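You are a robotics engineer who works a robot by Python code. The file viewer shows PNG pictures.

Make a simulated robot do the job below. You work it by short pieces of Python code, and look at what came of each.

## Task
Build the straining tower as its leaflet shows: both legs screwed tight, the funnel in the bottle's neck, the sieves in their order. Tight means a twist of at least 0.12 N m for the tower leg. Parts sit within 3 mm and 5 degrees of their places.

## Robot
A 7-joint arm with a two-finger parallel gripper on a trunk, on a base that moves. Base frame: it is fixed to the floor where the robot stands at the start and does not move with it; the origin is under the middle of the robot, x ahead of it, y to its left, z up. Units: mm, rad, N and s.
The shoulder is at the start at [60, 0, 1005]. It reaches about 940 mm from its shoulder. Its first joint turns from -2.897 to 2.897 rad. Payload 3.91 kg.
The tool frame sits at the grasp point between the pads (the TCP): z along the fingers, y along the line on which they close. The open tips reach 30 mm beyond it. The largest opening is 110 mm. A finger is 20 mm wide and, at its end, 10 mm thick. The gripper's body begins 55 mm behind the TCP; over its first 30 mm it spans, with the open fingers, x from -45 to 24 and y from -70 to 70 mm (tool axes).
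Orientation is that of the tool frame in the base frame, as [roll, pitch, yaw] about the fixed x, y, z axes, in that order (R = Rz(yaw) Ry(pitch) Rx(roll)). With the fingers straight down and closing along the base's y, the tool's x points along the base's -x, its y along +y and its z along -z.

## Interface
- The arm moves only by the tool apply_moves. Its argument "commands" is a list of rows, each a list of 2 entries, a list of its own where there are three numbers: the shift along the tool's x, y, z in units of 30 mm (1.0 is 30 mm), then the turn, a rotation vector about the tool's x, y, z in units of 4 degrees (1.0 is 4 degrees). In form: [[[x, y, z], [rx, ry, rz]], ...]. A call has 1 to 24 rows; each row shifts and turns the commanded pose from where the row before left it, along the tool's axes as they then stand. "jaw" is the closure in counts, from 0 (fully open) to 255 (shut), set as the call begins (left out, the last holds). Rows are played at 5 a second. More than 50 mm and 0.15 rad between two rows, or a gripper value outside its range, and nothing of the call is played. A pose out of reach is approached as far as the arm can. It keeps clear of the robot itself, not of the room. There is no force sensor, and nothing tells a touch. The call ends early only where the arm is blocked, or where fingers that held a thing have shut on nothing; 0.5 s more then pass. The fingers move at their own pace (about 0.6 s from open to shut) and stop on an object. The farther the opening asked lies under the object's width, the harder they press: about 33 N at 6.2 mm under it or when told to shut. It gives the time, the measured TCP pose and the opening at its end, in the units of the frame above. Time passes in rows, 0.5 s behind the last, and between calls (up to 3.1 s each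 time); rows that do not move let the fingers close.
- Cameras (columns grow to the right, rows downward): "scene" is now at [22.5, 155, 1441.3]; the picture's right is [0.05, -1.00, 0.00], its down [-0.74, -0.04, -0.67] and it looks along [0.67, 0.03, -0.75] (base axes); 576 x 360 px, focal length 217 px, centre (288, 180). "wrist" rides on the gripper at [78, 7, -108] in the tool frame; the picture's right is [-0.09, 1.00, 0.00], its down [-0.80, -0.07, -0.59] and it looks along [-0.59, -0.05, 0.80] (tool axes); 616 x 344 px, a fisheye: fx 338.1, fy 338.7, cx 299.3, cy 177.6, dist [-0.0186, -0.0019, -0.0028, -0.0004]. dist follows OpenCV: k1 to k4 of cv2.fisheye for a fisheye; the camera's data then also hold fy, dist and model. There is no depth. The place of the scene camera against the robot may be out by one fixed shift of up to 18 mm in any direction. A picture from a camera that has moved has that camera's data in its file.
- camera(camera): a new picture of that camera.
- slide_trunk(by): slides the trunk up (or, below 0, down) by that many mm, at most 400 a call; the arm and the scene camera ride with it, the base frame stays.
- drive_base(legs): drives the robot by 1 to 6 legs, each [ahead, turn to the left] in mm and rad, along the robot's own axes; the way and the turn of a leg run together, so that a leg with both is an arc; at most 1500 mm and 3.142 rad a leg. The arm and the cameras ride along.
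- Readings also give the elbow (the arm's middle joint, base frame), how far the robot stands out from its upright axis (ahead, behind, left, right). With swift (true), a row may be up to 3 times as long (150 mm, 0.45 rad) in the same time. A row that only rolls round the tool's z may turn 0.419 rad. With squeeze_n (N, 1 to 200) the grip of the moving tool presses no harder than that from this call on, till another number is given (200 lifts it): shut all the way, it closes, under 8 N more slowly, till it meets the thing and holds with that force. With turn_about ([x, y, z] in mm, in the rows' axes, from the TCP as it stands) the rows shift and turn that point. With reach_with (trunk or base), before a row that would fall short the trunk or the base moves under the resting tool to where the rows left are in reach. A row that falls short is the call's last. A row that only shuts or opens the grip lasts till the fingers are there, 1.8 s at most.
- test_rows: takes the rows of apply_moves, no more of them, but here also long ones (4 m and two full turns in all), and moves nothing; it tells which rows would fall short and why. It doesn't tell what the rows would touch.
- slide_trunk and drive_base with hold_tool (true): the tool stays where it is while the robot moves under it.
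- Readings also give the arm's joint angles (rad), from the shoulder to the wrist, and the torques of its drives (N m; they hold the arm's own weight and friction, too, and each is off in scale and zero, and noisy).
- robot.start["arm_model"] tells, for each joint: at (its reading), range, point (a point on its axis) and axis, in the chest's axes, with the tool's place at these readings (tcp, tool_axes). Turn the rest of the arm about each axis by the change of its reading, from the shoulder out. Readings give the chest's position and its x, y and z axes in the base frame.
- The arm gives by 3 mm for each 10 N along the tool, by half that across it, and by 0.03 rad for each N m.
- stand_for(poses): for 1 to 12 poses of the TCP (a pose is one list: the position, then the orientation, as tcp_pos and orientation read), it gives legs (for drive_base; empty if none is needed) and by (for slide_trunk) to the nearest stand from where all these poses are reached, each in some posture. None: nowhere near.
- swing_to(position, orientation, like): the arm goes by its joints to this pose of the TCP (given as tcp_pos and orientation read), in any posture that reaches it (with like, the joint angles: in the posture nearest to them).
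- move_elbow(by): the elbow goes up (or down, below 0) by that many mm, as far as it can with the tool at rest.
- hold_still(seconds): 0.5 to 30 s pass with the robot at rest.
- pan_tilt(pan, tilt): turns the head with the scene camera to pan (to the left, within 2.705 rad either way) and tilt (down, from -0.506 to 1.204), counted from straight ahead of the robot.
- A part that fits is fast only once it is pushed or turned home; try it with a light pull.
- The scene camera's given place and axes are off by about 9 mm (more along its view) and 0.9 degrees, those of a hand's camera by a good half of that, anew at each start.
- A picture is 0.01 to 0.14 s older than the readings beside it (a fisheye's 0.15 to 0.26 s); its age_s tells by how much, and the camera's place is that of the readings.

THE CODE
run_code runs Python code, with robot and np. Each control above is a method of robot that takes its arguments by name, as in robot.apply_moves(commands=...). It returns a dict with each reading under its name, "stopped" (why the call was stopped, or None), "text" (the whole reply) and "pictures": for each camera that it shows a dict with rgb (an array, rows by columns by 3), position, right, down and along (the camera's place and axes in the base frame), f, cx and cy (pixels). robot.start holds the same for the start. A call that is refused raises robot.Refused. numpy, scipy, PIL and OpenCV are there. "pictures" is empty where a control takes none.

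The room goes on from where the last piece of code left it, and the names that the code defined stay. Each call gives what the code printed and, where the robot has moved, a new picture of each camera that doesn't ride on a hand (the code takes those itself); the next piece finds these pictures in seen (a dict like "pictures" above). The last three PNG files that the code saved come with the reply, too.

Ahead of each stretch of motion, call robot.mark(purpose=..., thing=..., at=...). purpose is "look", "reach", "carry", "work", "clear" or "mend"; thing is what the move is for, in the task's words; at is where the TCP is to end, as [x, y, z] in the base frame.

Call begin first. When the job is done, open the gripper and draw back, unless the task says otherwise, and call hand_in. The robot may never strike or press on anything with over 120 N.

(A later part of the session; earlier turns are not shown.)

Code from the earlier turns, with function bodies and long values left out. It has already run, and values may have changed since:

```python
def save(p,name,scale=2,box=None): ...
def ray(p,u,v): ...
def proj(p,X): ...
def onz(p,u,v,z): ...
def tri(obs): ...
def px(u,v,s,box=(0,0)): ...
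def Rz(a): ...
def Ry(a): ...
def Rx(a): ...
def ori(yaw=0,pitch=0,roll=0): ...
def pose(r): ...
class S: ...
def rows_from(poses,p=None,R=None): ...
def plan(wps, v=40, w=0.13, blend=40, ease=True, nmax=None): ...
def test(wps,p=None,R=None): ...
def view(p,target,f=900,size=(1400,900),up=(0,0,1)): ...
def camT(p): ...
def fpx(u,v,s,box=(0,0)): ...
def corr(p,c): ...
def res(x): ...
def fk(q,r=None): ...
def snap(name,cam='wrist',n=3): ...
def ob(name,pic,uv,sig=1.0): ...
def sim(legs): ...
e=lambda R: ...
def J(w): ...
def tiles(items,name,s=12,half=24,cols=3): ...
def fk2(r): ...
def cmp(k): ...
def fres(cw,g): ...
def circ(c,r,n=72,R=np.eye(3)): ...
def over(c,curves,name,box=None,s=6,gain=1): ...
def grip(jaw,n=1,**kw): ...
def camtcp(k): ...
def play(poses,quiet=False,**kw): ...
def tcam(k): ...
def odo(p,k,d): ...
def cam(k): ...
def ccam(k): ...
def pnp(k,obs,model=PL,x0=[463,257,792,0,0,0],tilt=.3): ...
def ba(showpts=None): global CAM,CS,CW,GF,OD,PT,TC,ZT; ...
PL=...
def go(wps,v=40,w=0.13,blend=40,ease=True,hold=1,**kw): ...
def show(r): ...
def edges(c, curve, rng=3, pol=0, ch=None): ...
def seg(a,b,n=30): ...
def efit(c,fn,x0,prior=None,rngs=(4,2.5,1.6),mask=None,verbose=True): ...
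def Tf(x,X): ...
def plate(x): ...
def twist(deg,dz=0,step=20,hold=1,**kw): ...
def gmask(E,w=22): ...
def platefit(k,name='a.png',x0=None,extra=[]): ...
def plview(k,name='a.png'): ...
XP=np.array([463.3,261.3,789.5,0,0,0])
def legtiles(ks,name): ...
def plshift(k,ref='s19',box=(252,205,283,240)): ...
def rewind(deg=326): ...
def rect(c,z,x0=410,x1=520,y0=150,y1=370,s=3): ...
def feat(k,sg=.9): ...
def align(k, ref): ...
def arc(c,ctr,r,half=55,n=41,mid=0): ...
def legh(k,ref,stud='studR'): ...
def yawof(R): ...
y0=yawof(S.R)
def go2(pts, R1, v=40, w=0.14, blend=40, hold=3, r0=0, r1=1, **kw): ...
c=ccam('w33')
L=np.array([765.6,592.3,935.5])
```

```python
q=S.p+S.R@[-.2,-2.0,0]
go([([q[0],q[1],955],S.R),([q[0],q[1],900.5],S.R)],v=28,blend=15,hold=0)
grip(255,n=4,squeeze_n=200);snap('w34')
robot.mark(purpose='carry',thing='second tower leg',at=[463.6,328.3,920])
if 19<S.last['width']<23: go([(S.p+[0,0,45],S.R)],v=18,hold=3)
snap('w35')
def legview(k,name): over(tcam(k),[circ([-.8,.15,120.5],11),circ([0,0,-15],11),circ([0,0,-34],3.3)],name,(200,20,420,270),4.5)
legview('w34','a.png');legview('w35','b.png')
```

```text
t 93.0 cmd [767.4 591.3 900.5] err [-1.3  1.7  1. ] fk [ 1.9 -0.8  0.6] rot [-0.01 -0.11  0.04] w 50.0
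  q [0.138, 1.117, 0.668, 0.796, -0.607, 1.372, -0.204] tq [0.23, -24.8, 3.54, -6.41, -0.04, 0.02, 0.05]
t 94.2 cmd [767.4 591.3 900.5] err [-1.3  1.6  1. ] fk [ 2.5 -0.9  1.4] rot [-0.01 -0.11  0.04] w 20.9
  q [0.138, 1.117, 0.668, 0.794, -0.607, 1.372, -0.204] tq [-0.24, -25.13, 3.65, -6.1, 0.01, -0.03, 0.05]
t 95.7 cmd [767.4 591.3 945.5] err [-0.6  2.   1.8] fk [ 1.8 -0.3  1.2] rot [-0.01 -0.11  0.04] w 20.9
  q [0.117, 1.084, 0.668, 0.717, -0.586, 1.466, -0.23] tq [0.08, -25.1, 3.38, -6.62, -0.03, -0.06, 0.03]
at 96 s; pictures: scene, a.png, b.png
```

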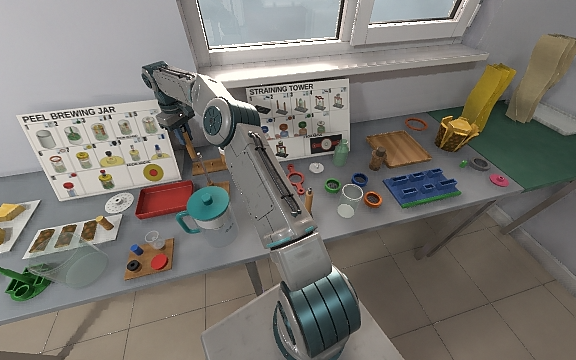

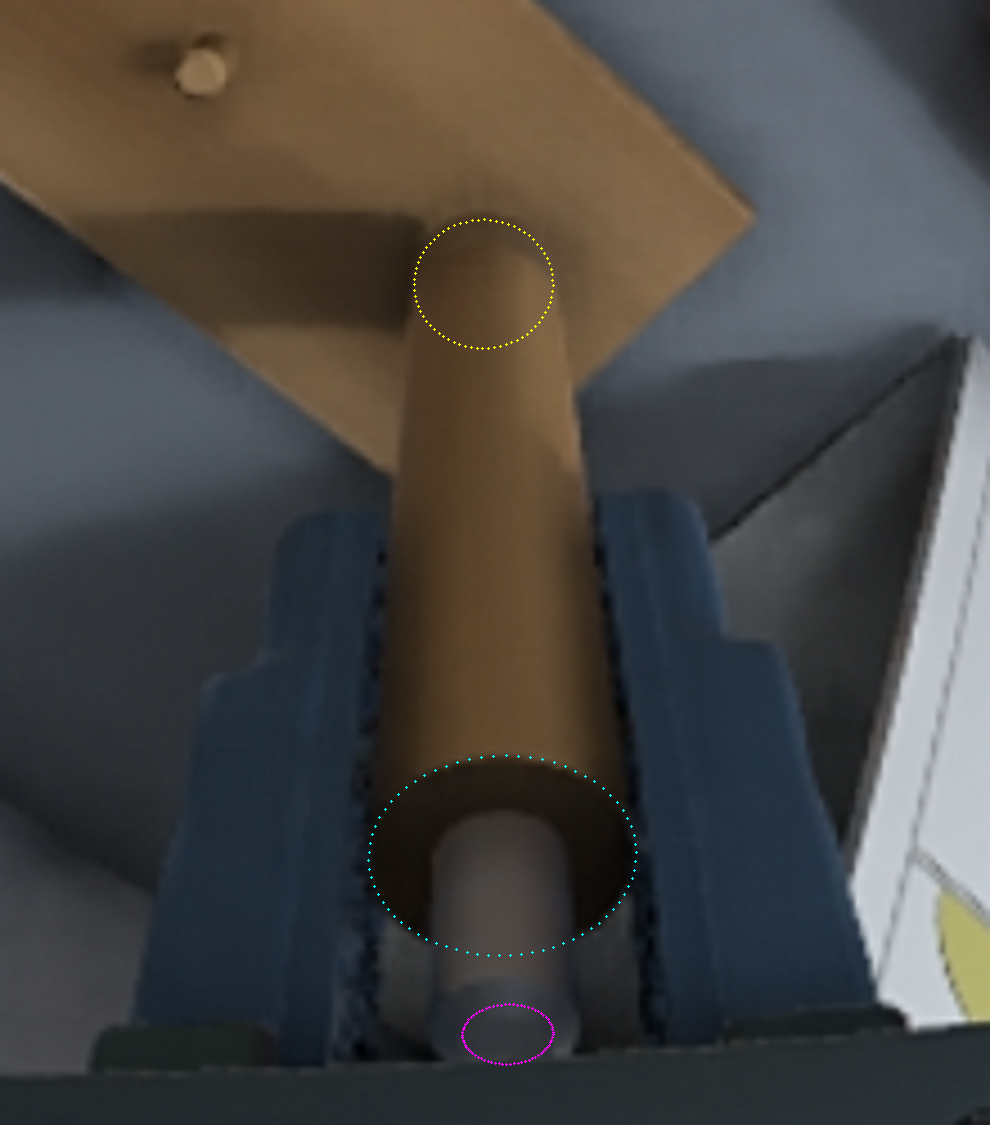

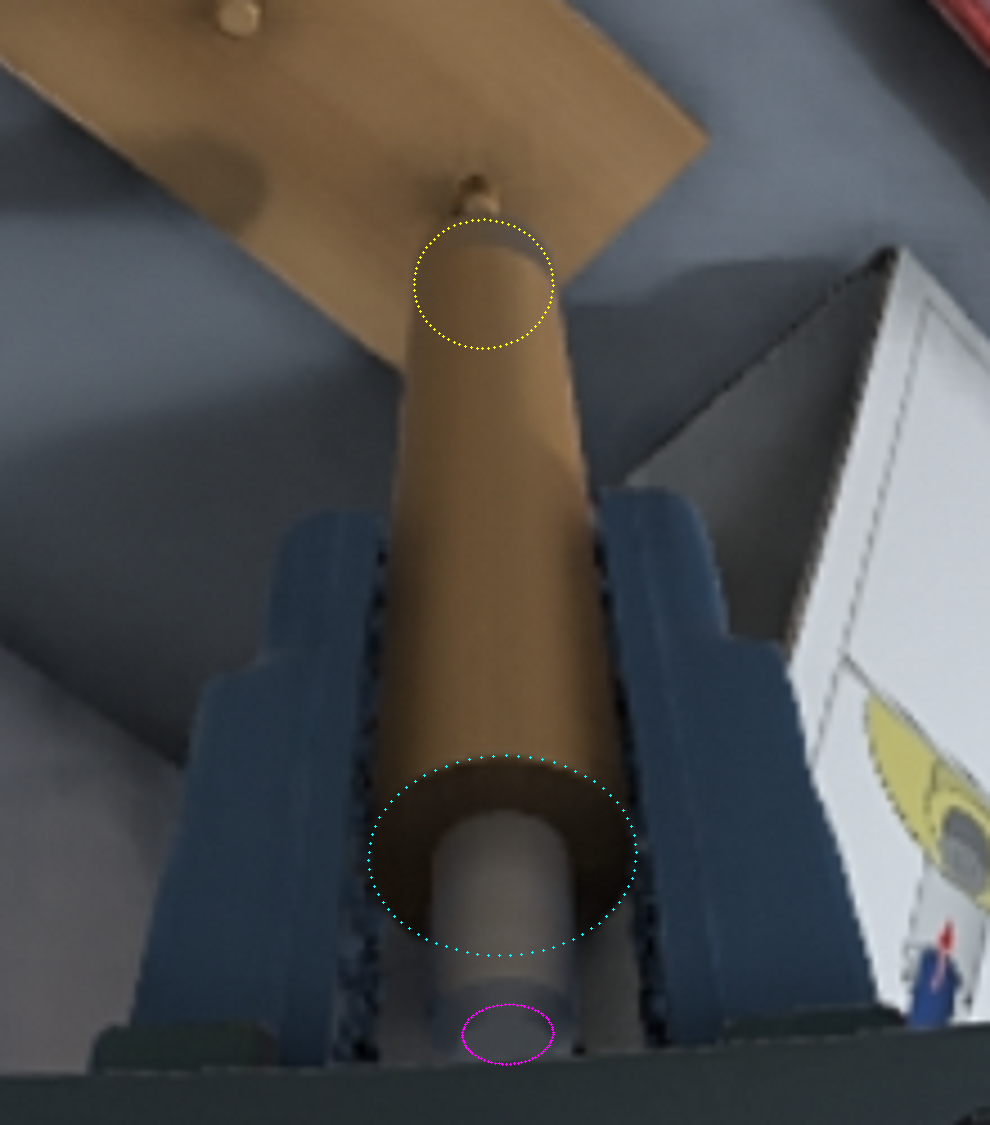

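```python
print('knob',tri([(cam('w0'),*px(1337,572,2.5)),(cam('w13'),*px(250,987,3)),(cam('s1'),*px(547,502,3))]))
go2([[738,545,975],[690,440,975],[464,328.3,955],[464,328.3,931]],178-55,v=32,blend=35,r0=.08,r1=.95)
snap('w36');c=ccam('w36');uv={n:proj(c,Tf(XP,PL[n]))[0] for n in PL};print(uv)
legview('w36','b.png');plview('w36','c.png')
f1=tiles([('w36',*uv[n]) for n in PL],'a.png',s=12,half=20,cols=3);print(S.last['joints allow a turn about the tool\'s z of'])
```

```text
knob (array([458.494, 477.938, 956.305]), [0.5, 0.8, 1.2])
t 100.5 cmd [464.  328.3 931. ] err [-2.5 -0.8  1.2] fk [ 1.4 -1.   1.7] rot [-0.04 -0.06  0.28] w 20.9
  q [1.504, 0.571, 1.618, 2.396, -0.742, 0.927, -2.063] tq [-0.37, -7.55, 3.96, -4.9, -0.14, -0.11, 0.08]
{'studR': array([475.909,  71.299]), 'studL': array([306.024,  79.665]), 'plFarR': array([493.561,  18.922]), 'plFarL': array([270.386,  25.332]), 'plNearR': array([484.498, 109.388]), 'plNearL': array([285.238, 123.298])}
[5.76, -1.396]
at 101 s; pictures: scene, b.png, c.png, a.png
```

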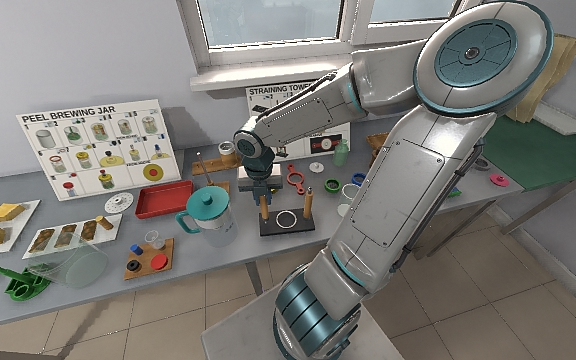

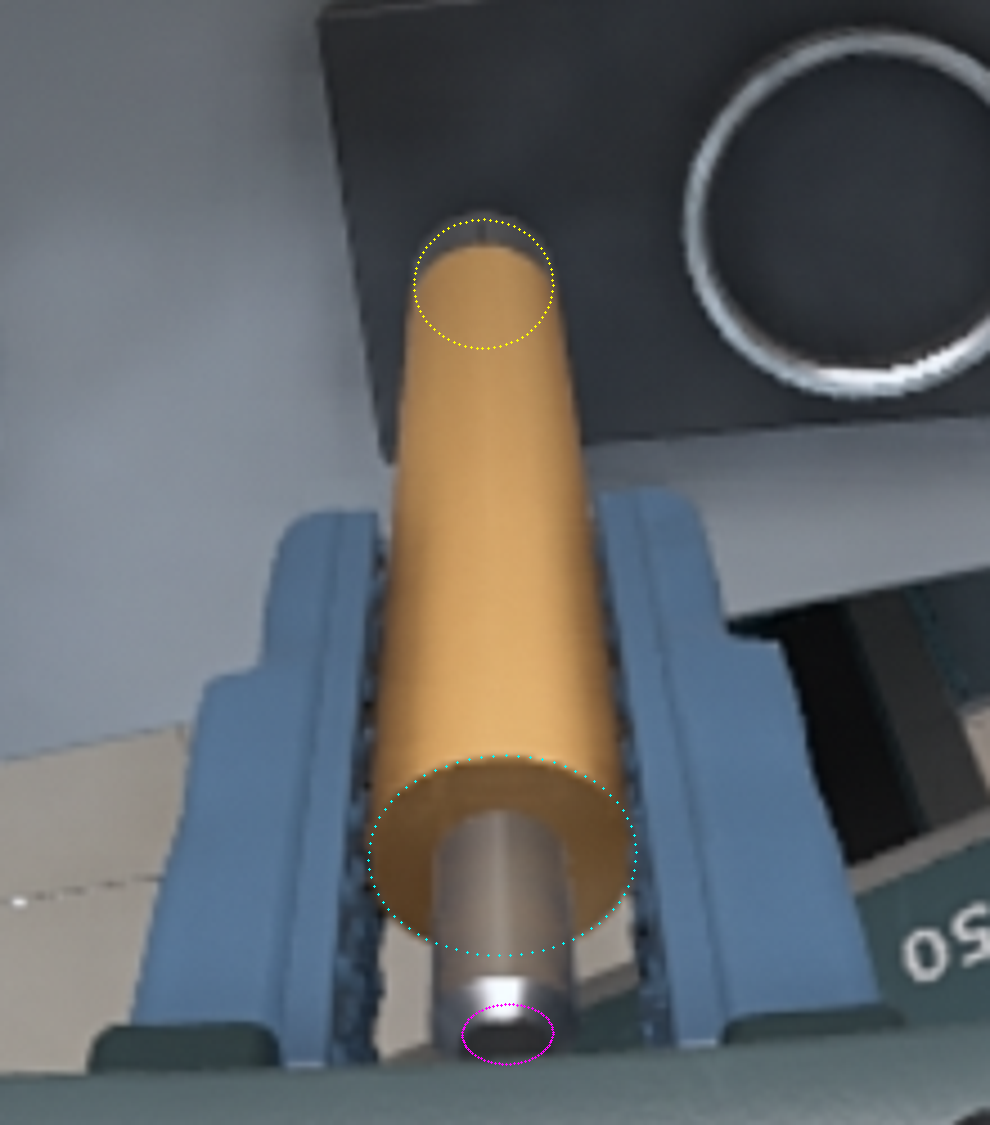

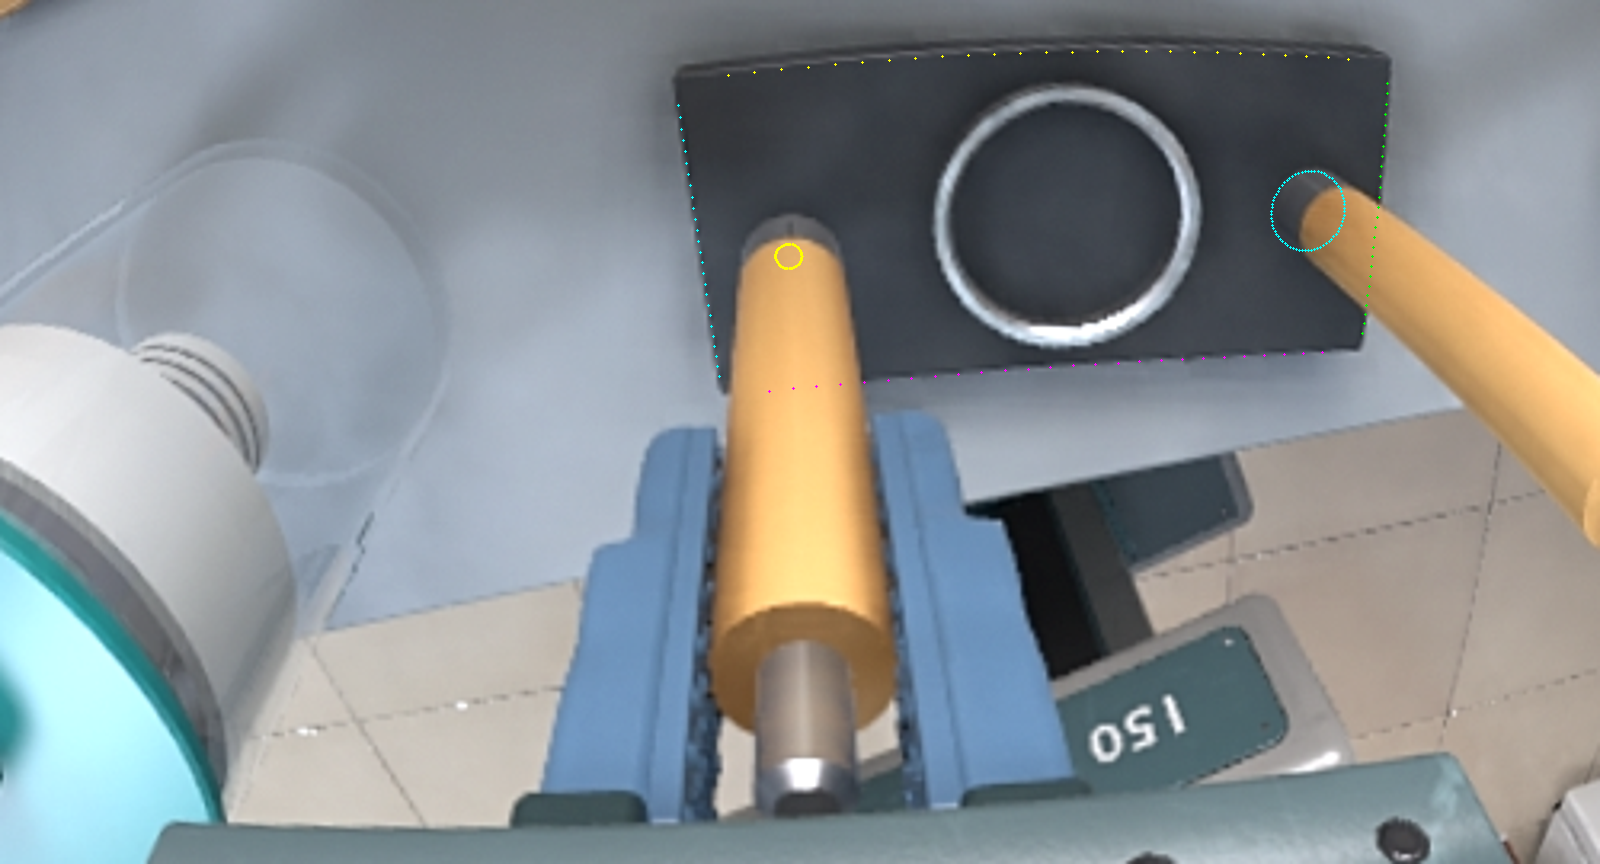

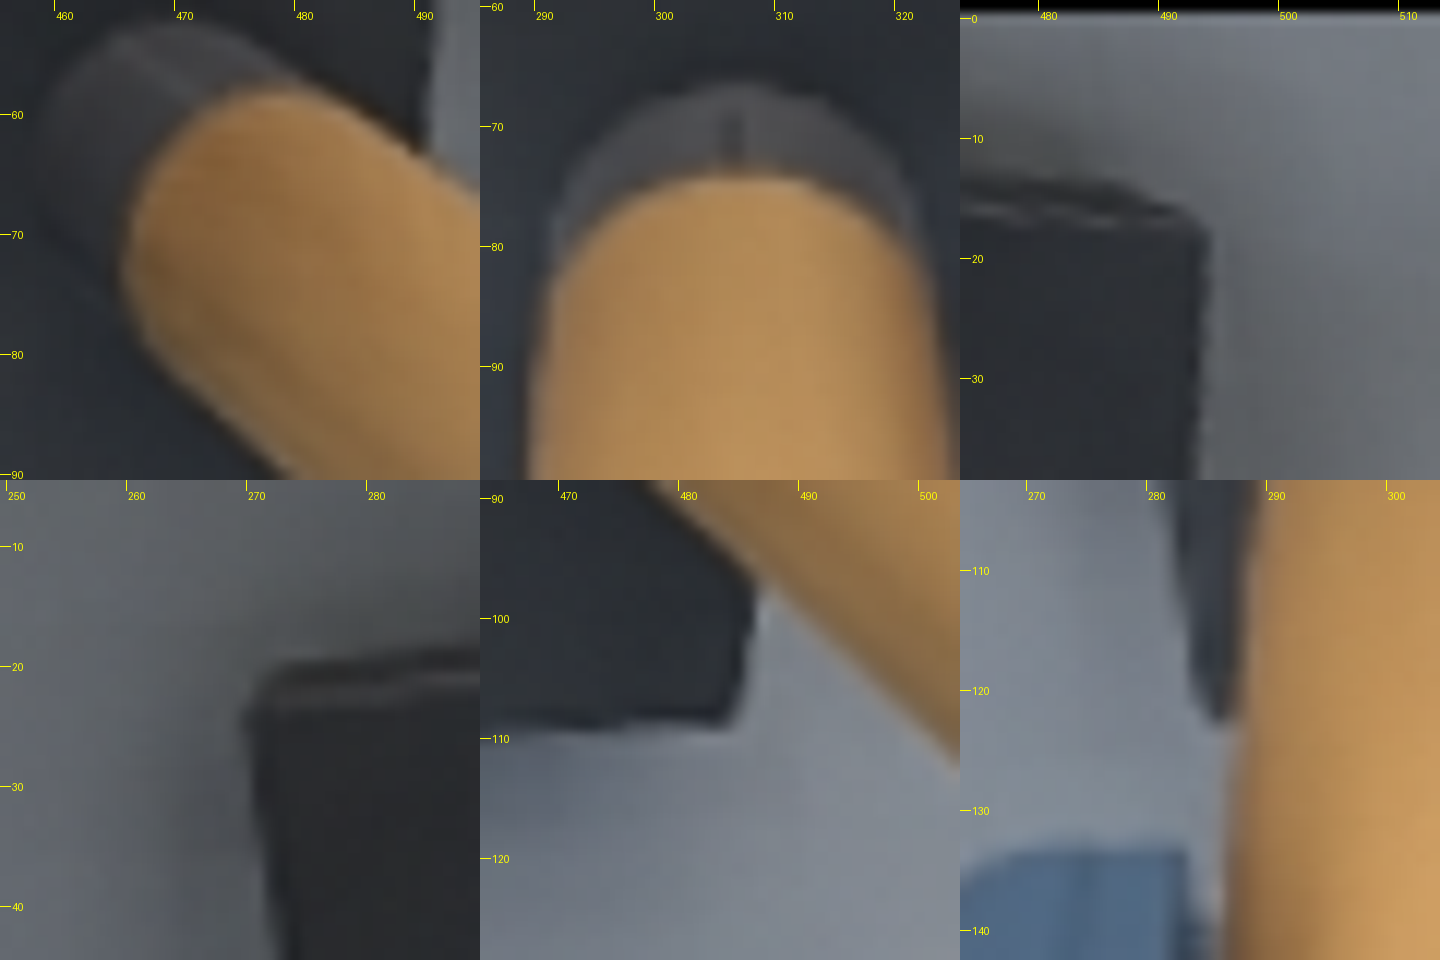

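```python
robot.mark(purpose='work',thing='second tower leg',at=[464,328.3,909])
R=S.R
play([(np.array([463.9,328.3,z]),R@Rz(-a)) for z,a in [(927,6),(924,12),(921,18),(918,22),(915,22),(912.5,22)]])
print(S.last['joints allow a turn about the tool\'s z of']);snap('w37');legview('w37','b.png')
```

```text
t 102.1 cmd [463.9 328.3 912.5] err [-1.1 -0.6  1.5] fk [ 1.7 -0.6  3. ] rot [ 0.12 -0.08  0.05] w 20.9
  q [1.447, 0.681, 1.592, 2.416, -0.876, 0.96, -2.316] tq [0.03, -8.5, 3.53, -5.79, -0.67, -0.24, 0.08]
[6.109, -1.047]
at 102 s; pictures: scene, b.png
```

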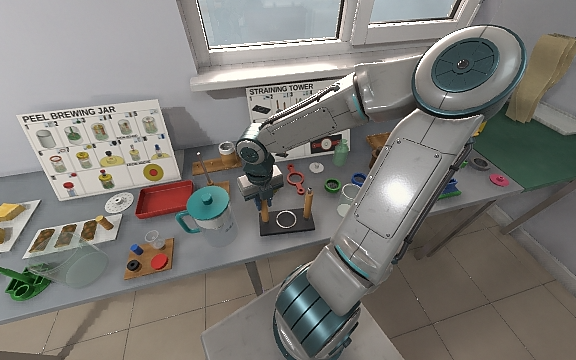

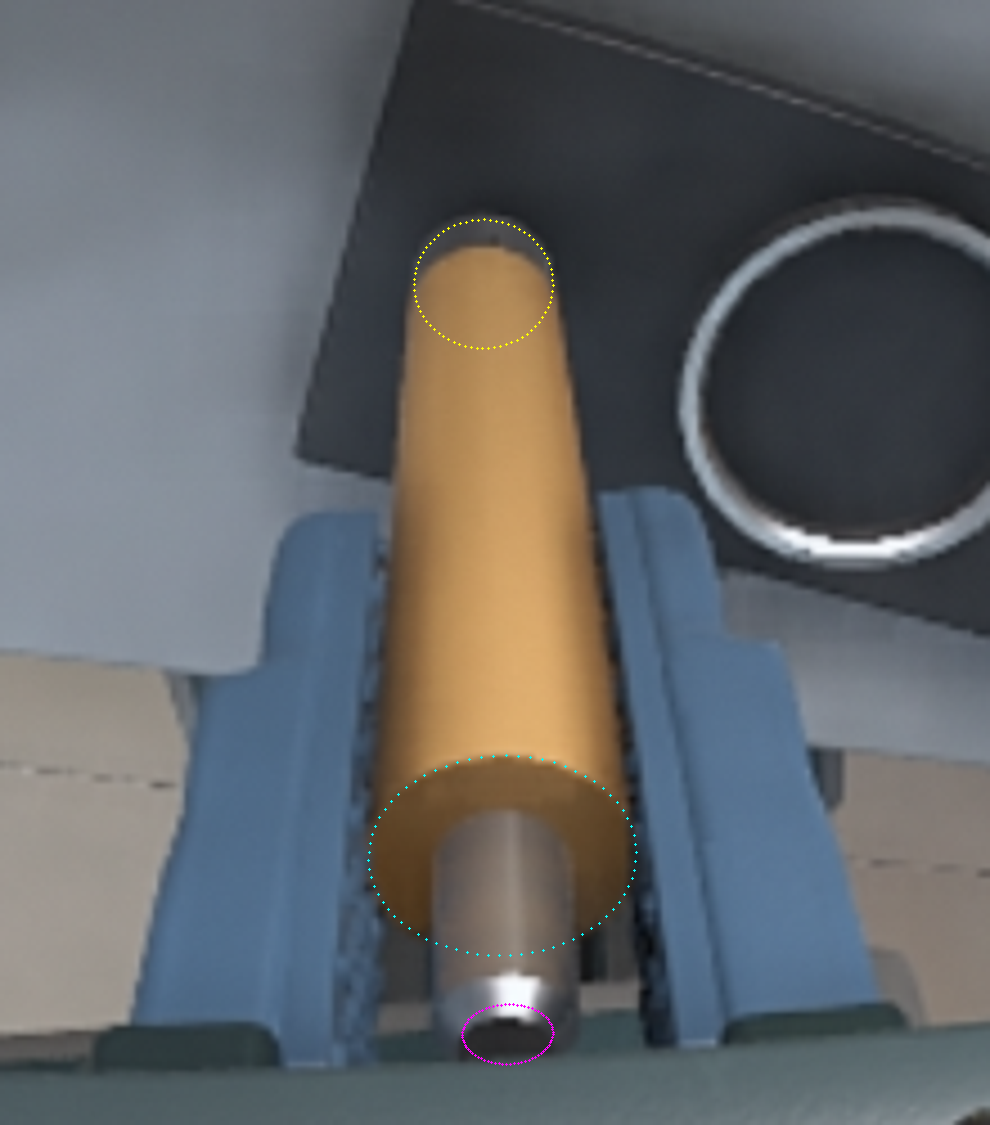

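```python
snap('s37','scene')
twist(338,dz=.5,step=23.5,hold=3)
snap('w38',n=5);snap('s38','scene');plshift('s38','s37',(272,215,320,242));legh('w38','w38','studL')
rewind(338)
grip(255,n=2,squeeze_n=8);snap('w39',n=5);legh('w39','w39','studL');legview('w39','b.png')
```

```text
t 106.0 cmd [463.9 328.3 912. ] err [-2.  -0.1  1. ] fk [ 1.7 -0.9  2.2] rot [-0.3   0.19 -0.06] w 20.9
  q [0.59, 0.108, 0.457, 2.414, -0.086, 0.637, 2.766] tq [-0.41, -8.62, 0.44, -6.96, 0.1, -0.95, -0.01]
plate shift px [-0.02  0.12] 0.507
w38 [0. 0. 0. 0.] ferrule top, shoulder [np.float64(16.66), np.float64(137.55)]
t 111.1 cmd [463.9 328.3 912. ] err [-0.9  0.3  1. ] fk [ 1.9 -1.   1.1] rot [0.09 0.03 0.11] w 21.7
  q [1.442, 0.66, 1.571, 2.417, -0.862, 0.937, -2.335] tq [1.11, -8.34, 4.28, -4.66, -0.15, 0.21, -0.01]
w39 [0. 0. 0. 0.] ferrule top, shoulder [np.float64(18.59), np.float64(138.46)]
at 111 s; pictures: scene, b.png
```

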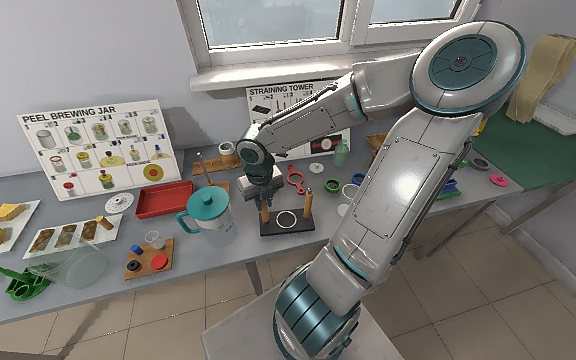

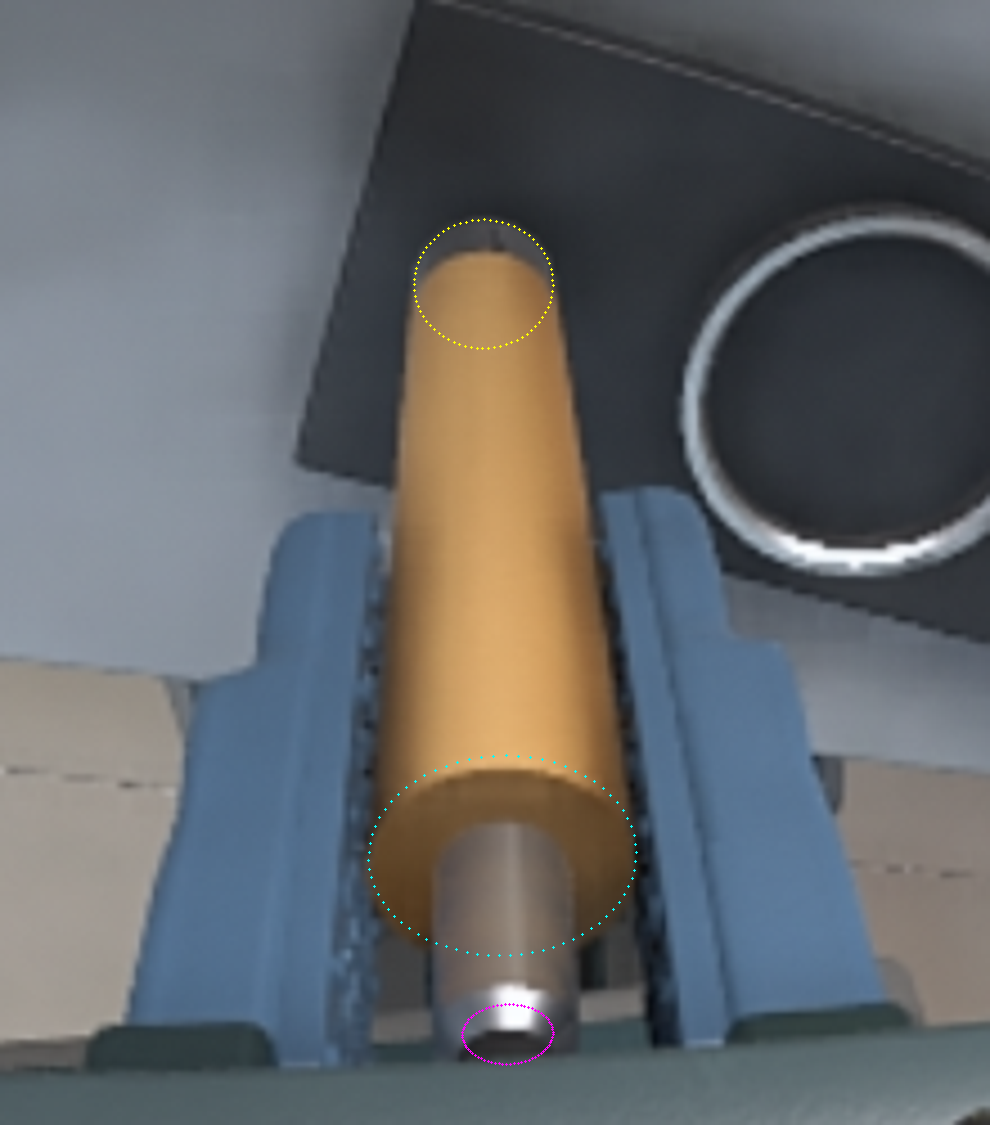

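```python
legh('w37','w39','studL')
for i in range(3):
    twist(338,dz=.9,step=23.5,hold=3)
    k=f'w4{2*i}';snap(k,n=5);legh(k,'w38','studL');x=align(k,'w38')
    if abs(x[3])>.8 or np.abs(x[:2]).max()>2: print('plate moved?');break
    rewind(338 if i<2 else 240)
    grip(255,n=2,squeeze_n=8);k=f'w4{2*i+1}';snap(k,n=5)
    if i<2: legh(k,'w39','studL')
plview(k);legtiles(['w41','w42','w43','w44'],'b.png')
```

```text
w37 [ 0.81  0.25 -0.96  0.12] ferrule top, shoulder [np.float64(19.4), np.float64(139.4)]
t 115.0 cmd [463.9 328.3 911.1] err [0.  0.1 0.5] fk [ 2.5 -0.  -0.4] rot [-0.01  0.07  0.11] w 21.4
  q [0.574, 0.117, 0.44, 2.416, -0.082, 0.623, 2.761] tq [0.81, -9.29, -0.69, -5.7, -0.34, 0.17, 0.01]
w40 [-1.97 -1.19  1.37 -0.08] ferrule top, shoulder [np.float64(15.71), np.float64(136.76)]
t 120.5 cmd [463.9 328.3 911.1] err [0.  1.4 1.6] fk [ 2.2 -0.1  0.8] rot [-0.07  0.1   0.28] w 21.3
  q [1.431, 0.651, 1.559, 2.416, -0.859, 0.93, -2.342] tq [-0.02, -8.49, 4.64, -4.59, -0.02, -0.04, 0.07]
w41 [-0.38 -0.33  0.34 -0.04] ferrule top, shoulder [np.float64(17.33), np.float64(137.33)]
t 124.4 cmd [463.9 328.3 910.2] err [-0.3 -0.5  0.1] fk [ 2.5 -1.   0.3] rot [ 0.06 -0.03 -0.  ] w 21.2
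  q [0.567, 0.115, 0.429, 2.419, -0.08, 0.618, 2.759] tq [0.73, -9.23, -0.36, -5.48, -0.32, 0.21, 0.05]
w42 [-1.05 -0.52  1.07 -0.08] ferrule top, shoulder [np.float64(14.94), np.float64(135.69)]
t 129.7 cmd [463.9 328.3 910.2] err [-0.3  0.8  1.4] fk [ 2.4 -0.1  1. ] rot [-0.01  0.12  0.17] w 21.3
  q [1.429, 0.621, 1.541, 2.417, -0.836, 0.902, -2.363] tq [0.09, -8.15, 4.47, -4.71, -0.16, 0.03, 0.01]
w43 [-0.04 -0.16  0.06  0.17] ferrule top, shoulder [np.float64(16.29), np.float64(136.25)]
t 134.3 cmd [463.9 328.3 909.3] err [ 0.3  0.6 -0. ] fk [ 2.2 -1.   0.1] rot [-0.01  0.15  0.4 ] w 21.2
  q [0.532, 0.117, 0.394, 2.419, -0.077, 0.618, 2.751] tq [0.89, -10.7, -0.91, -6.6, -0.29, -0.02, 0.03]
w44 [-1.18 -0.62  0.89 -0.04] ferrule top, shoulder [np.float64(13.58), np.float64(134.35)]
t 139.5 cmd [463.9 328.3 909.3] err [-1.  -0.6  1.2] fk [ 3.5 -0.8  1.5] rot [ 0.09 -0.13  0.48] w 21.6
  q [1.213, 0.232, 1.143, 2.417, -0.351, 0.654, -1.161] tq [-0.12, -6.05, 1.44, -5.29, -0.01, 0.04, 0.05]
at 140 s; pictures: scene, a.png, b.png
```

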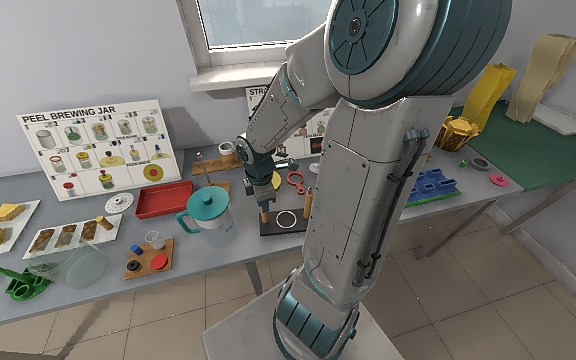

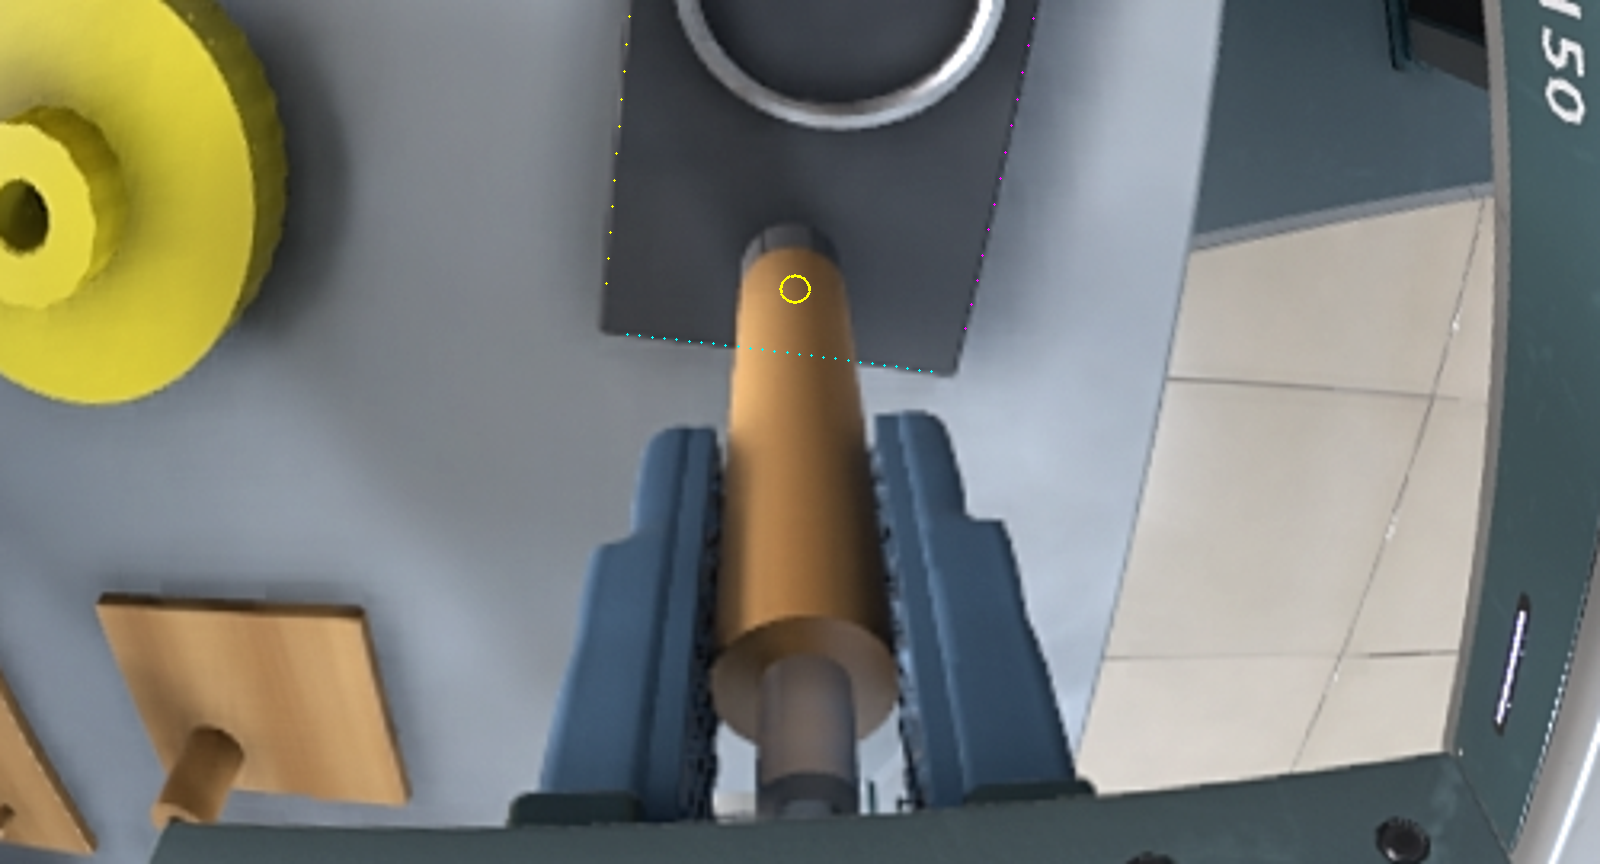

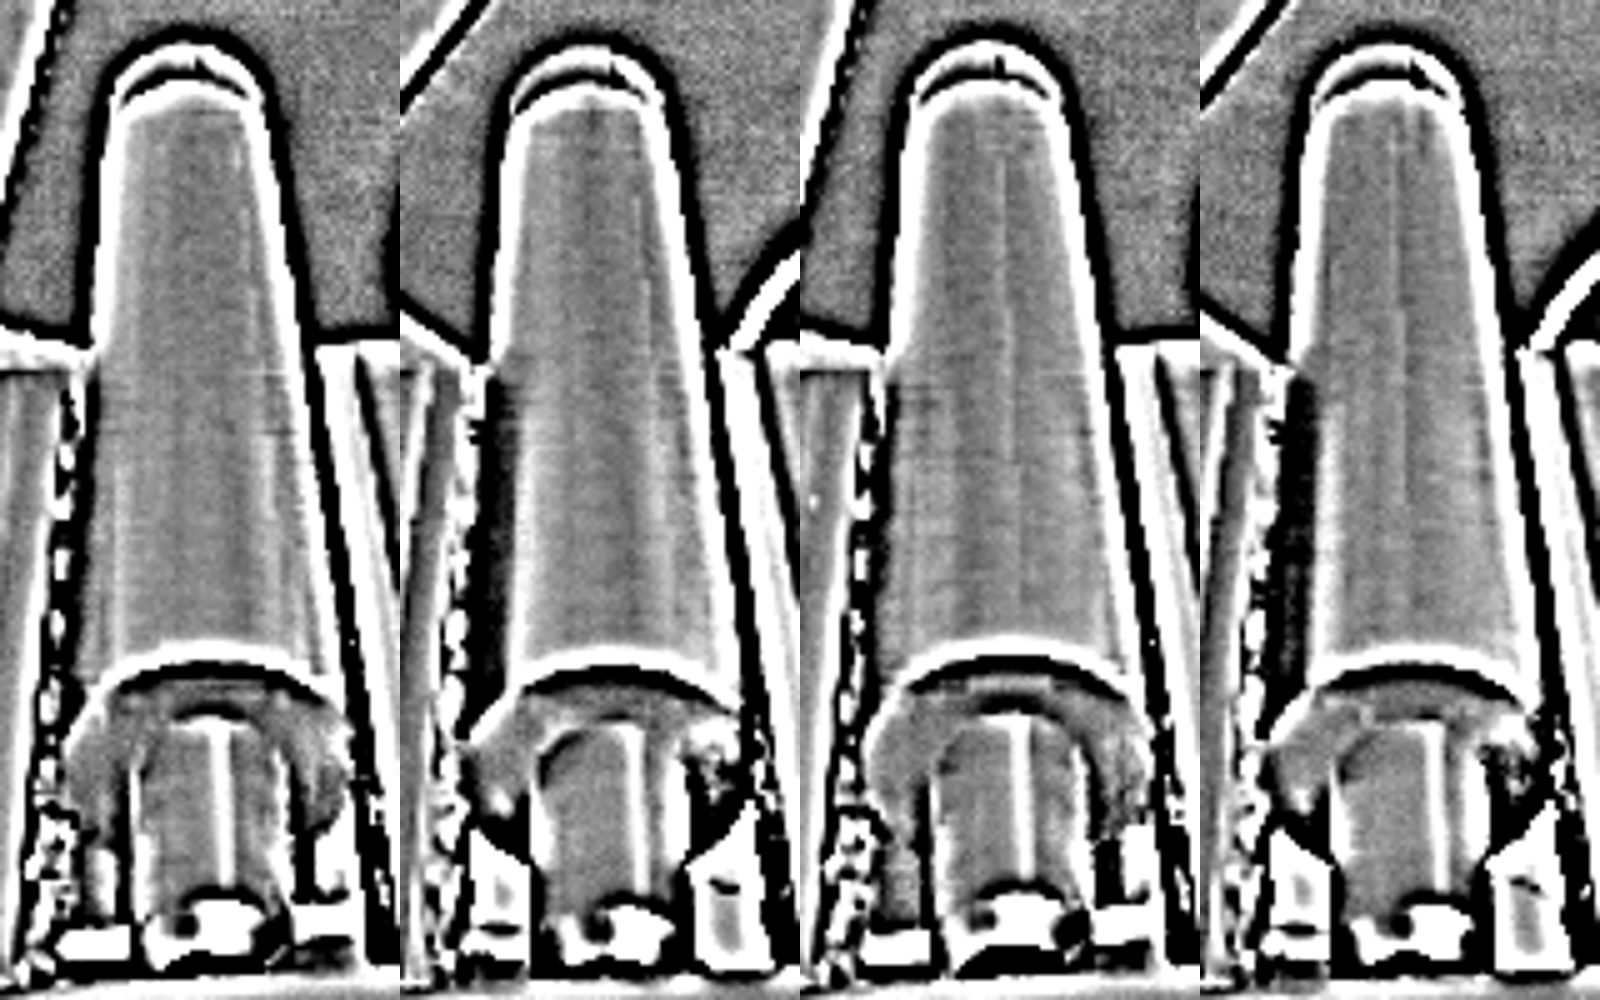

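```python
twist(135,dz=.3,step=22.5,hold=0)
play([(S.p,S.R)]*3+[(S.p,S.R@Rz(a)) for a in (5,10,14,18,21,21,21,21)],jaw=255,squeeze_n=25)
snap('w46',n=5);plview('w46')
```

```text
t 141.4 cmd [463.9 328.3 909. ] err [-0.5  0.7  0.3] fk [ 3.  -0.3  1.7] rot [-0.09 -0.08  0.02] w 21.6
  q [0.785, 0.133, 0.665, 2.417, -0.143, 0.623, 0.991] tq [0.54, -7.4, 0.59, -5.82, 0.1, -0.09, 0.08]
t 143.8 cmd [463.9 328.3 909. ] err [-0.3  0.4  0.2] fk [ 3.3 -0.5  1.8] rot [-0.16 -0.07  0.57] w 21.4
  q [0.728, 0.127, 0.604, 2.417, -0.129, 0.621, 1.335] tq [0.06, -7.73, 0.23, -5.19, 0.15, -0.04, 0.28]
at 144 s; pictures: scene, a.png
```

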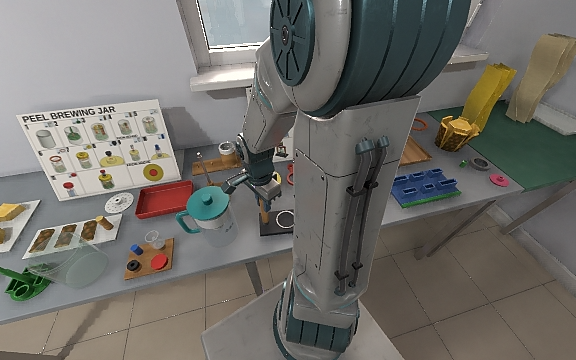

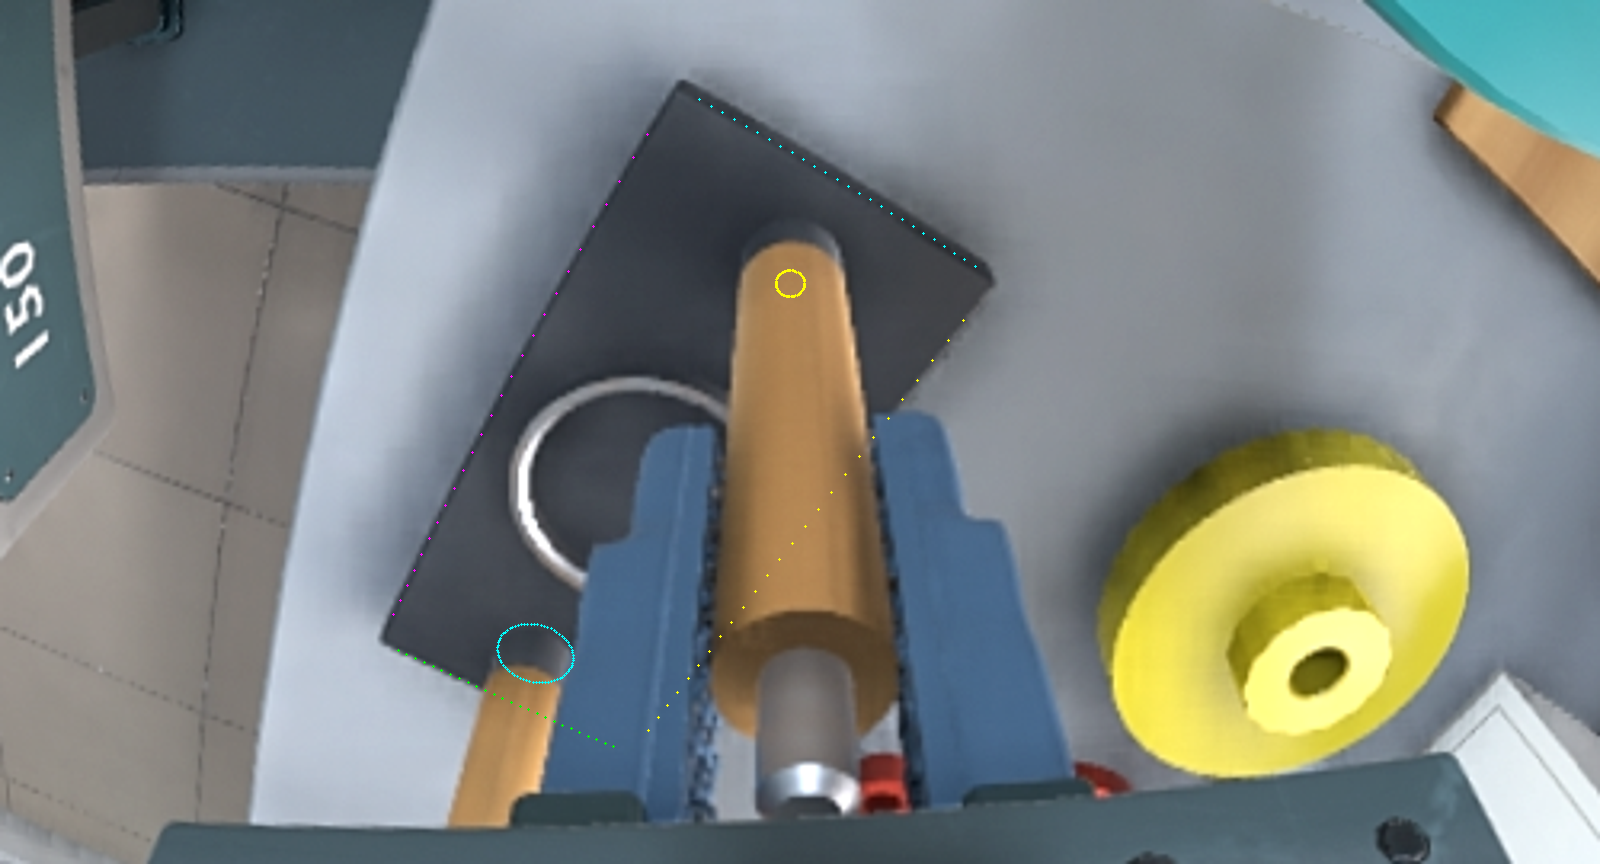

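```python
robot.mark(purpose='clear',thing='second tower leg',at=[464,328,990])
grip(J(56),n=1,squeeze_n=200)
assert S.last['width']>40
robot.mark(purpose='reach',thing='bottle',at=[733,0,897])
go2([[464,328.3,1003],[733,0.5,950]],-25-yawof(S.R),blend=22,r0=.15)
snap('w47');c=ccam('w47');Bt=np.array([733,0.5,885.5])
over(c,[circ(Bt,14),circ(Bt-[0,0,20],14),circ(Bt-[0,0,40],28),circ(Bt-[0,0,111],28)],'a.png',(150,0,470,230),5,1.2)
```

```text
t 144.4 cmd [463.9 328.3 909. ] err [-0.3  0.4  0.1] fk [ 3.3 -0.7  1.8] rot [-0.13 -0.12  0.17] w 56.3
  q [0.726, 0.127, 0.602, 2.417, -0.129, 0.621, 1.342] tq [-0.24, -7.85, 0.19, -5.42, 0.03, -0.07, 0.09]
t 148.1 cmd [733.    0.5 950. ] err [0.4 0.5 0.4] fk [ 2.8 -1.4  1.4] rot [-0.03  0.01  0.1 ] w 56.3
  q [1.058, 0.768, 0.401, 1.244, -0.3, 1.183, 0.215] tq [0.1, -22.05, 2.11, -7.04, -0.06, -0.11, 0.1]
at 148 s; pictures: scene, a.png
```

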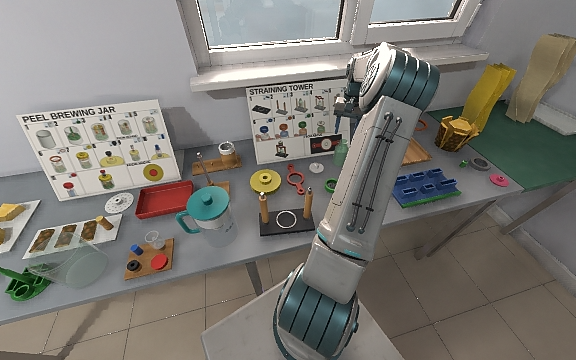

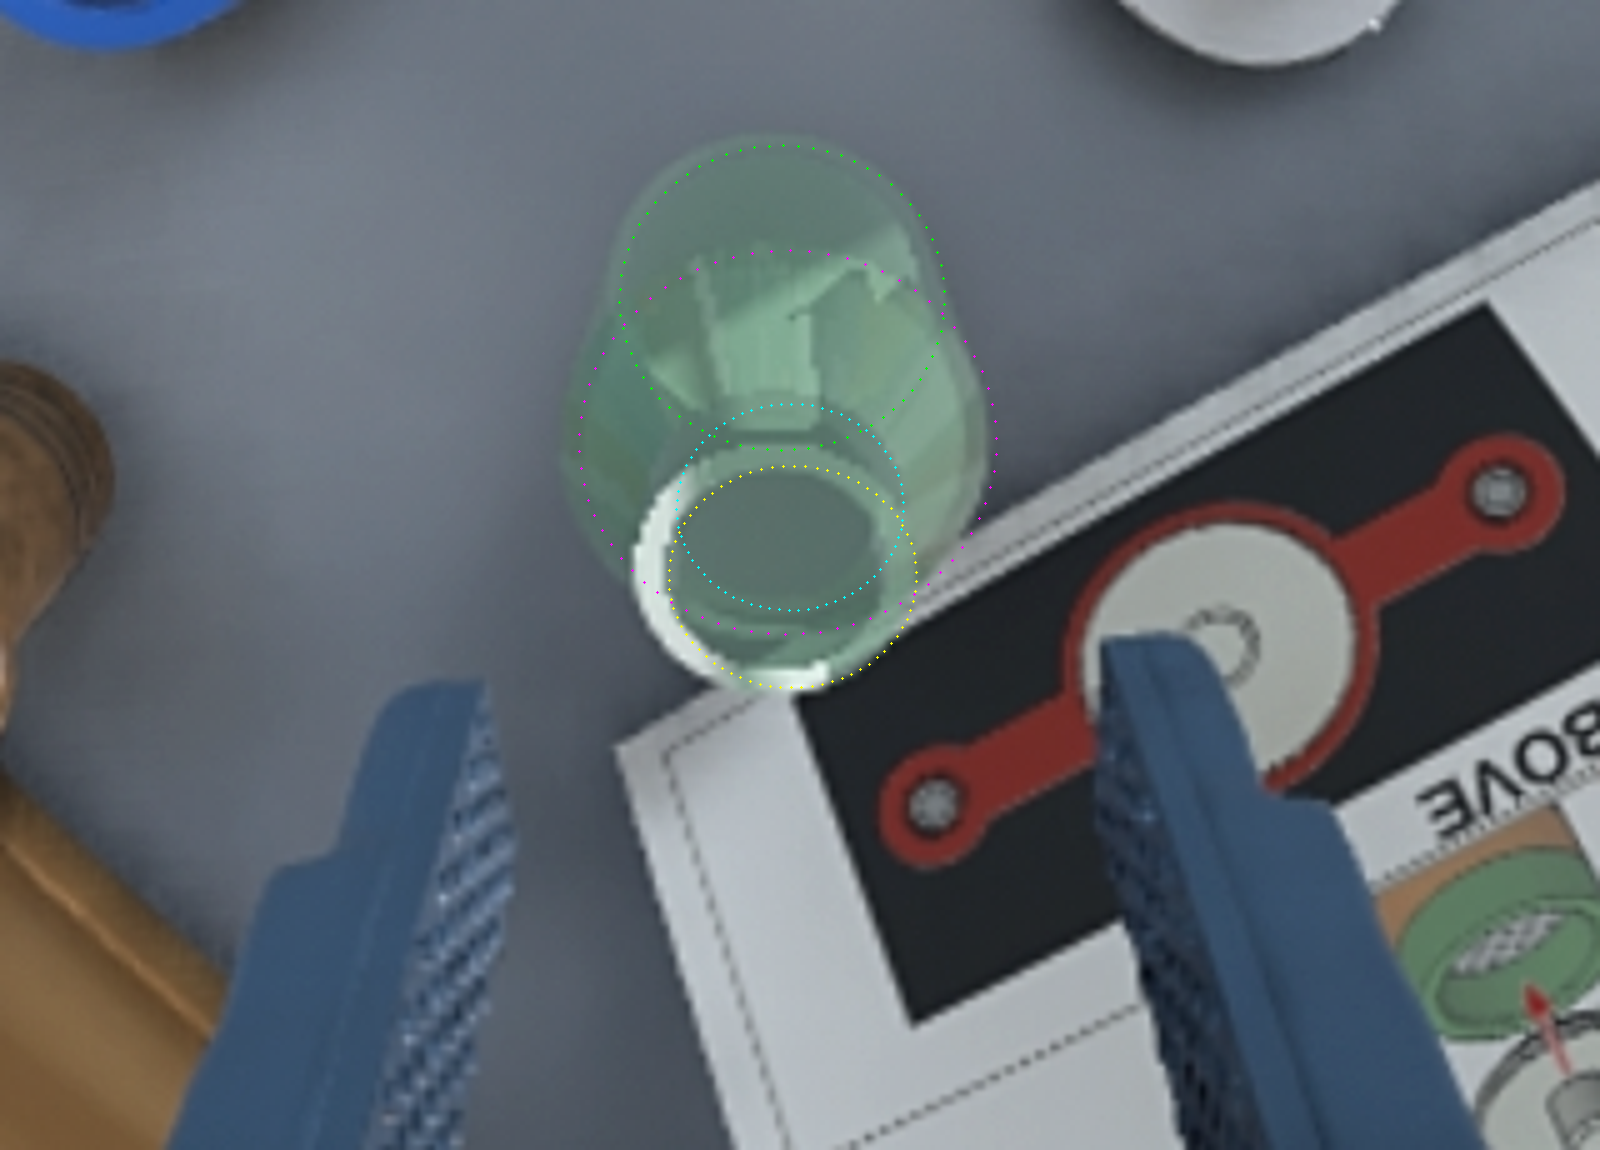

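```python
ZT=774.5
def bot(x): return [circ([x[0],x[1],x[2]],x[3]),arc(c,np.array([x[0],x[1],ZT+1]),x[4],75),arc(c,np.array([x[0],x[1],x[2]-40]),x[4],15,12,95),arc(c,np.array([x[0],x[1],x[2]-40]),x[4],15,12,-95)]
xb=efit(c,bot,[731.2,-.9,885.5,16,29],prior=lambda x:(x[2]-885.5)/2,rngs=(2.5,2,1.5))
over(c,bot(xb)+[circ([xb[0],xb[1],xb[2]-18],xb[3])],'a.png',(230,10,390,160),6,1.2)
over(cam('w1'),[circ([xb[0],xb[1],xb[2]-h],r) for h,r in [(0,16),(18,16),(40,29)]],'c.png',(70,0,180,70),9,1.2)
c=ccam('w36')
def ring(x): return [circ(x[:3],x[3]),arc(c,x[:3],x[4],110,41,180)]
xr=efit(c,ring,[464,261,793,30,34],prior=lambda x:(x[2]-793)/1)
over(c,ring(xr),'b.png',(330,10,460,130),8,1.2)
```

```text
fit [730.51  -0.43 886.93  15.66  28.53] n [65, 40, 2, 12] med 0.15
fit [463.74 260.87 793.    29.4   33.98] n [70, 38] med 0.39
at 148 s; pictures: a.png, c.png, b.png
```

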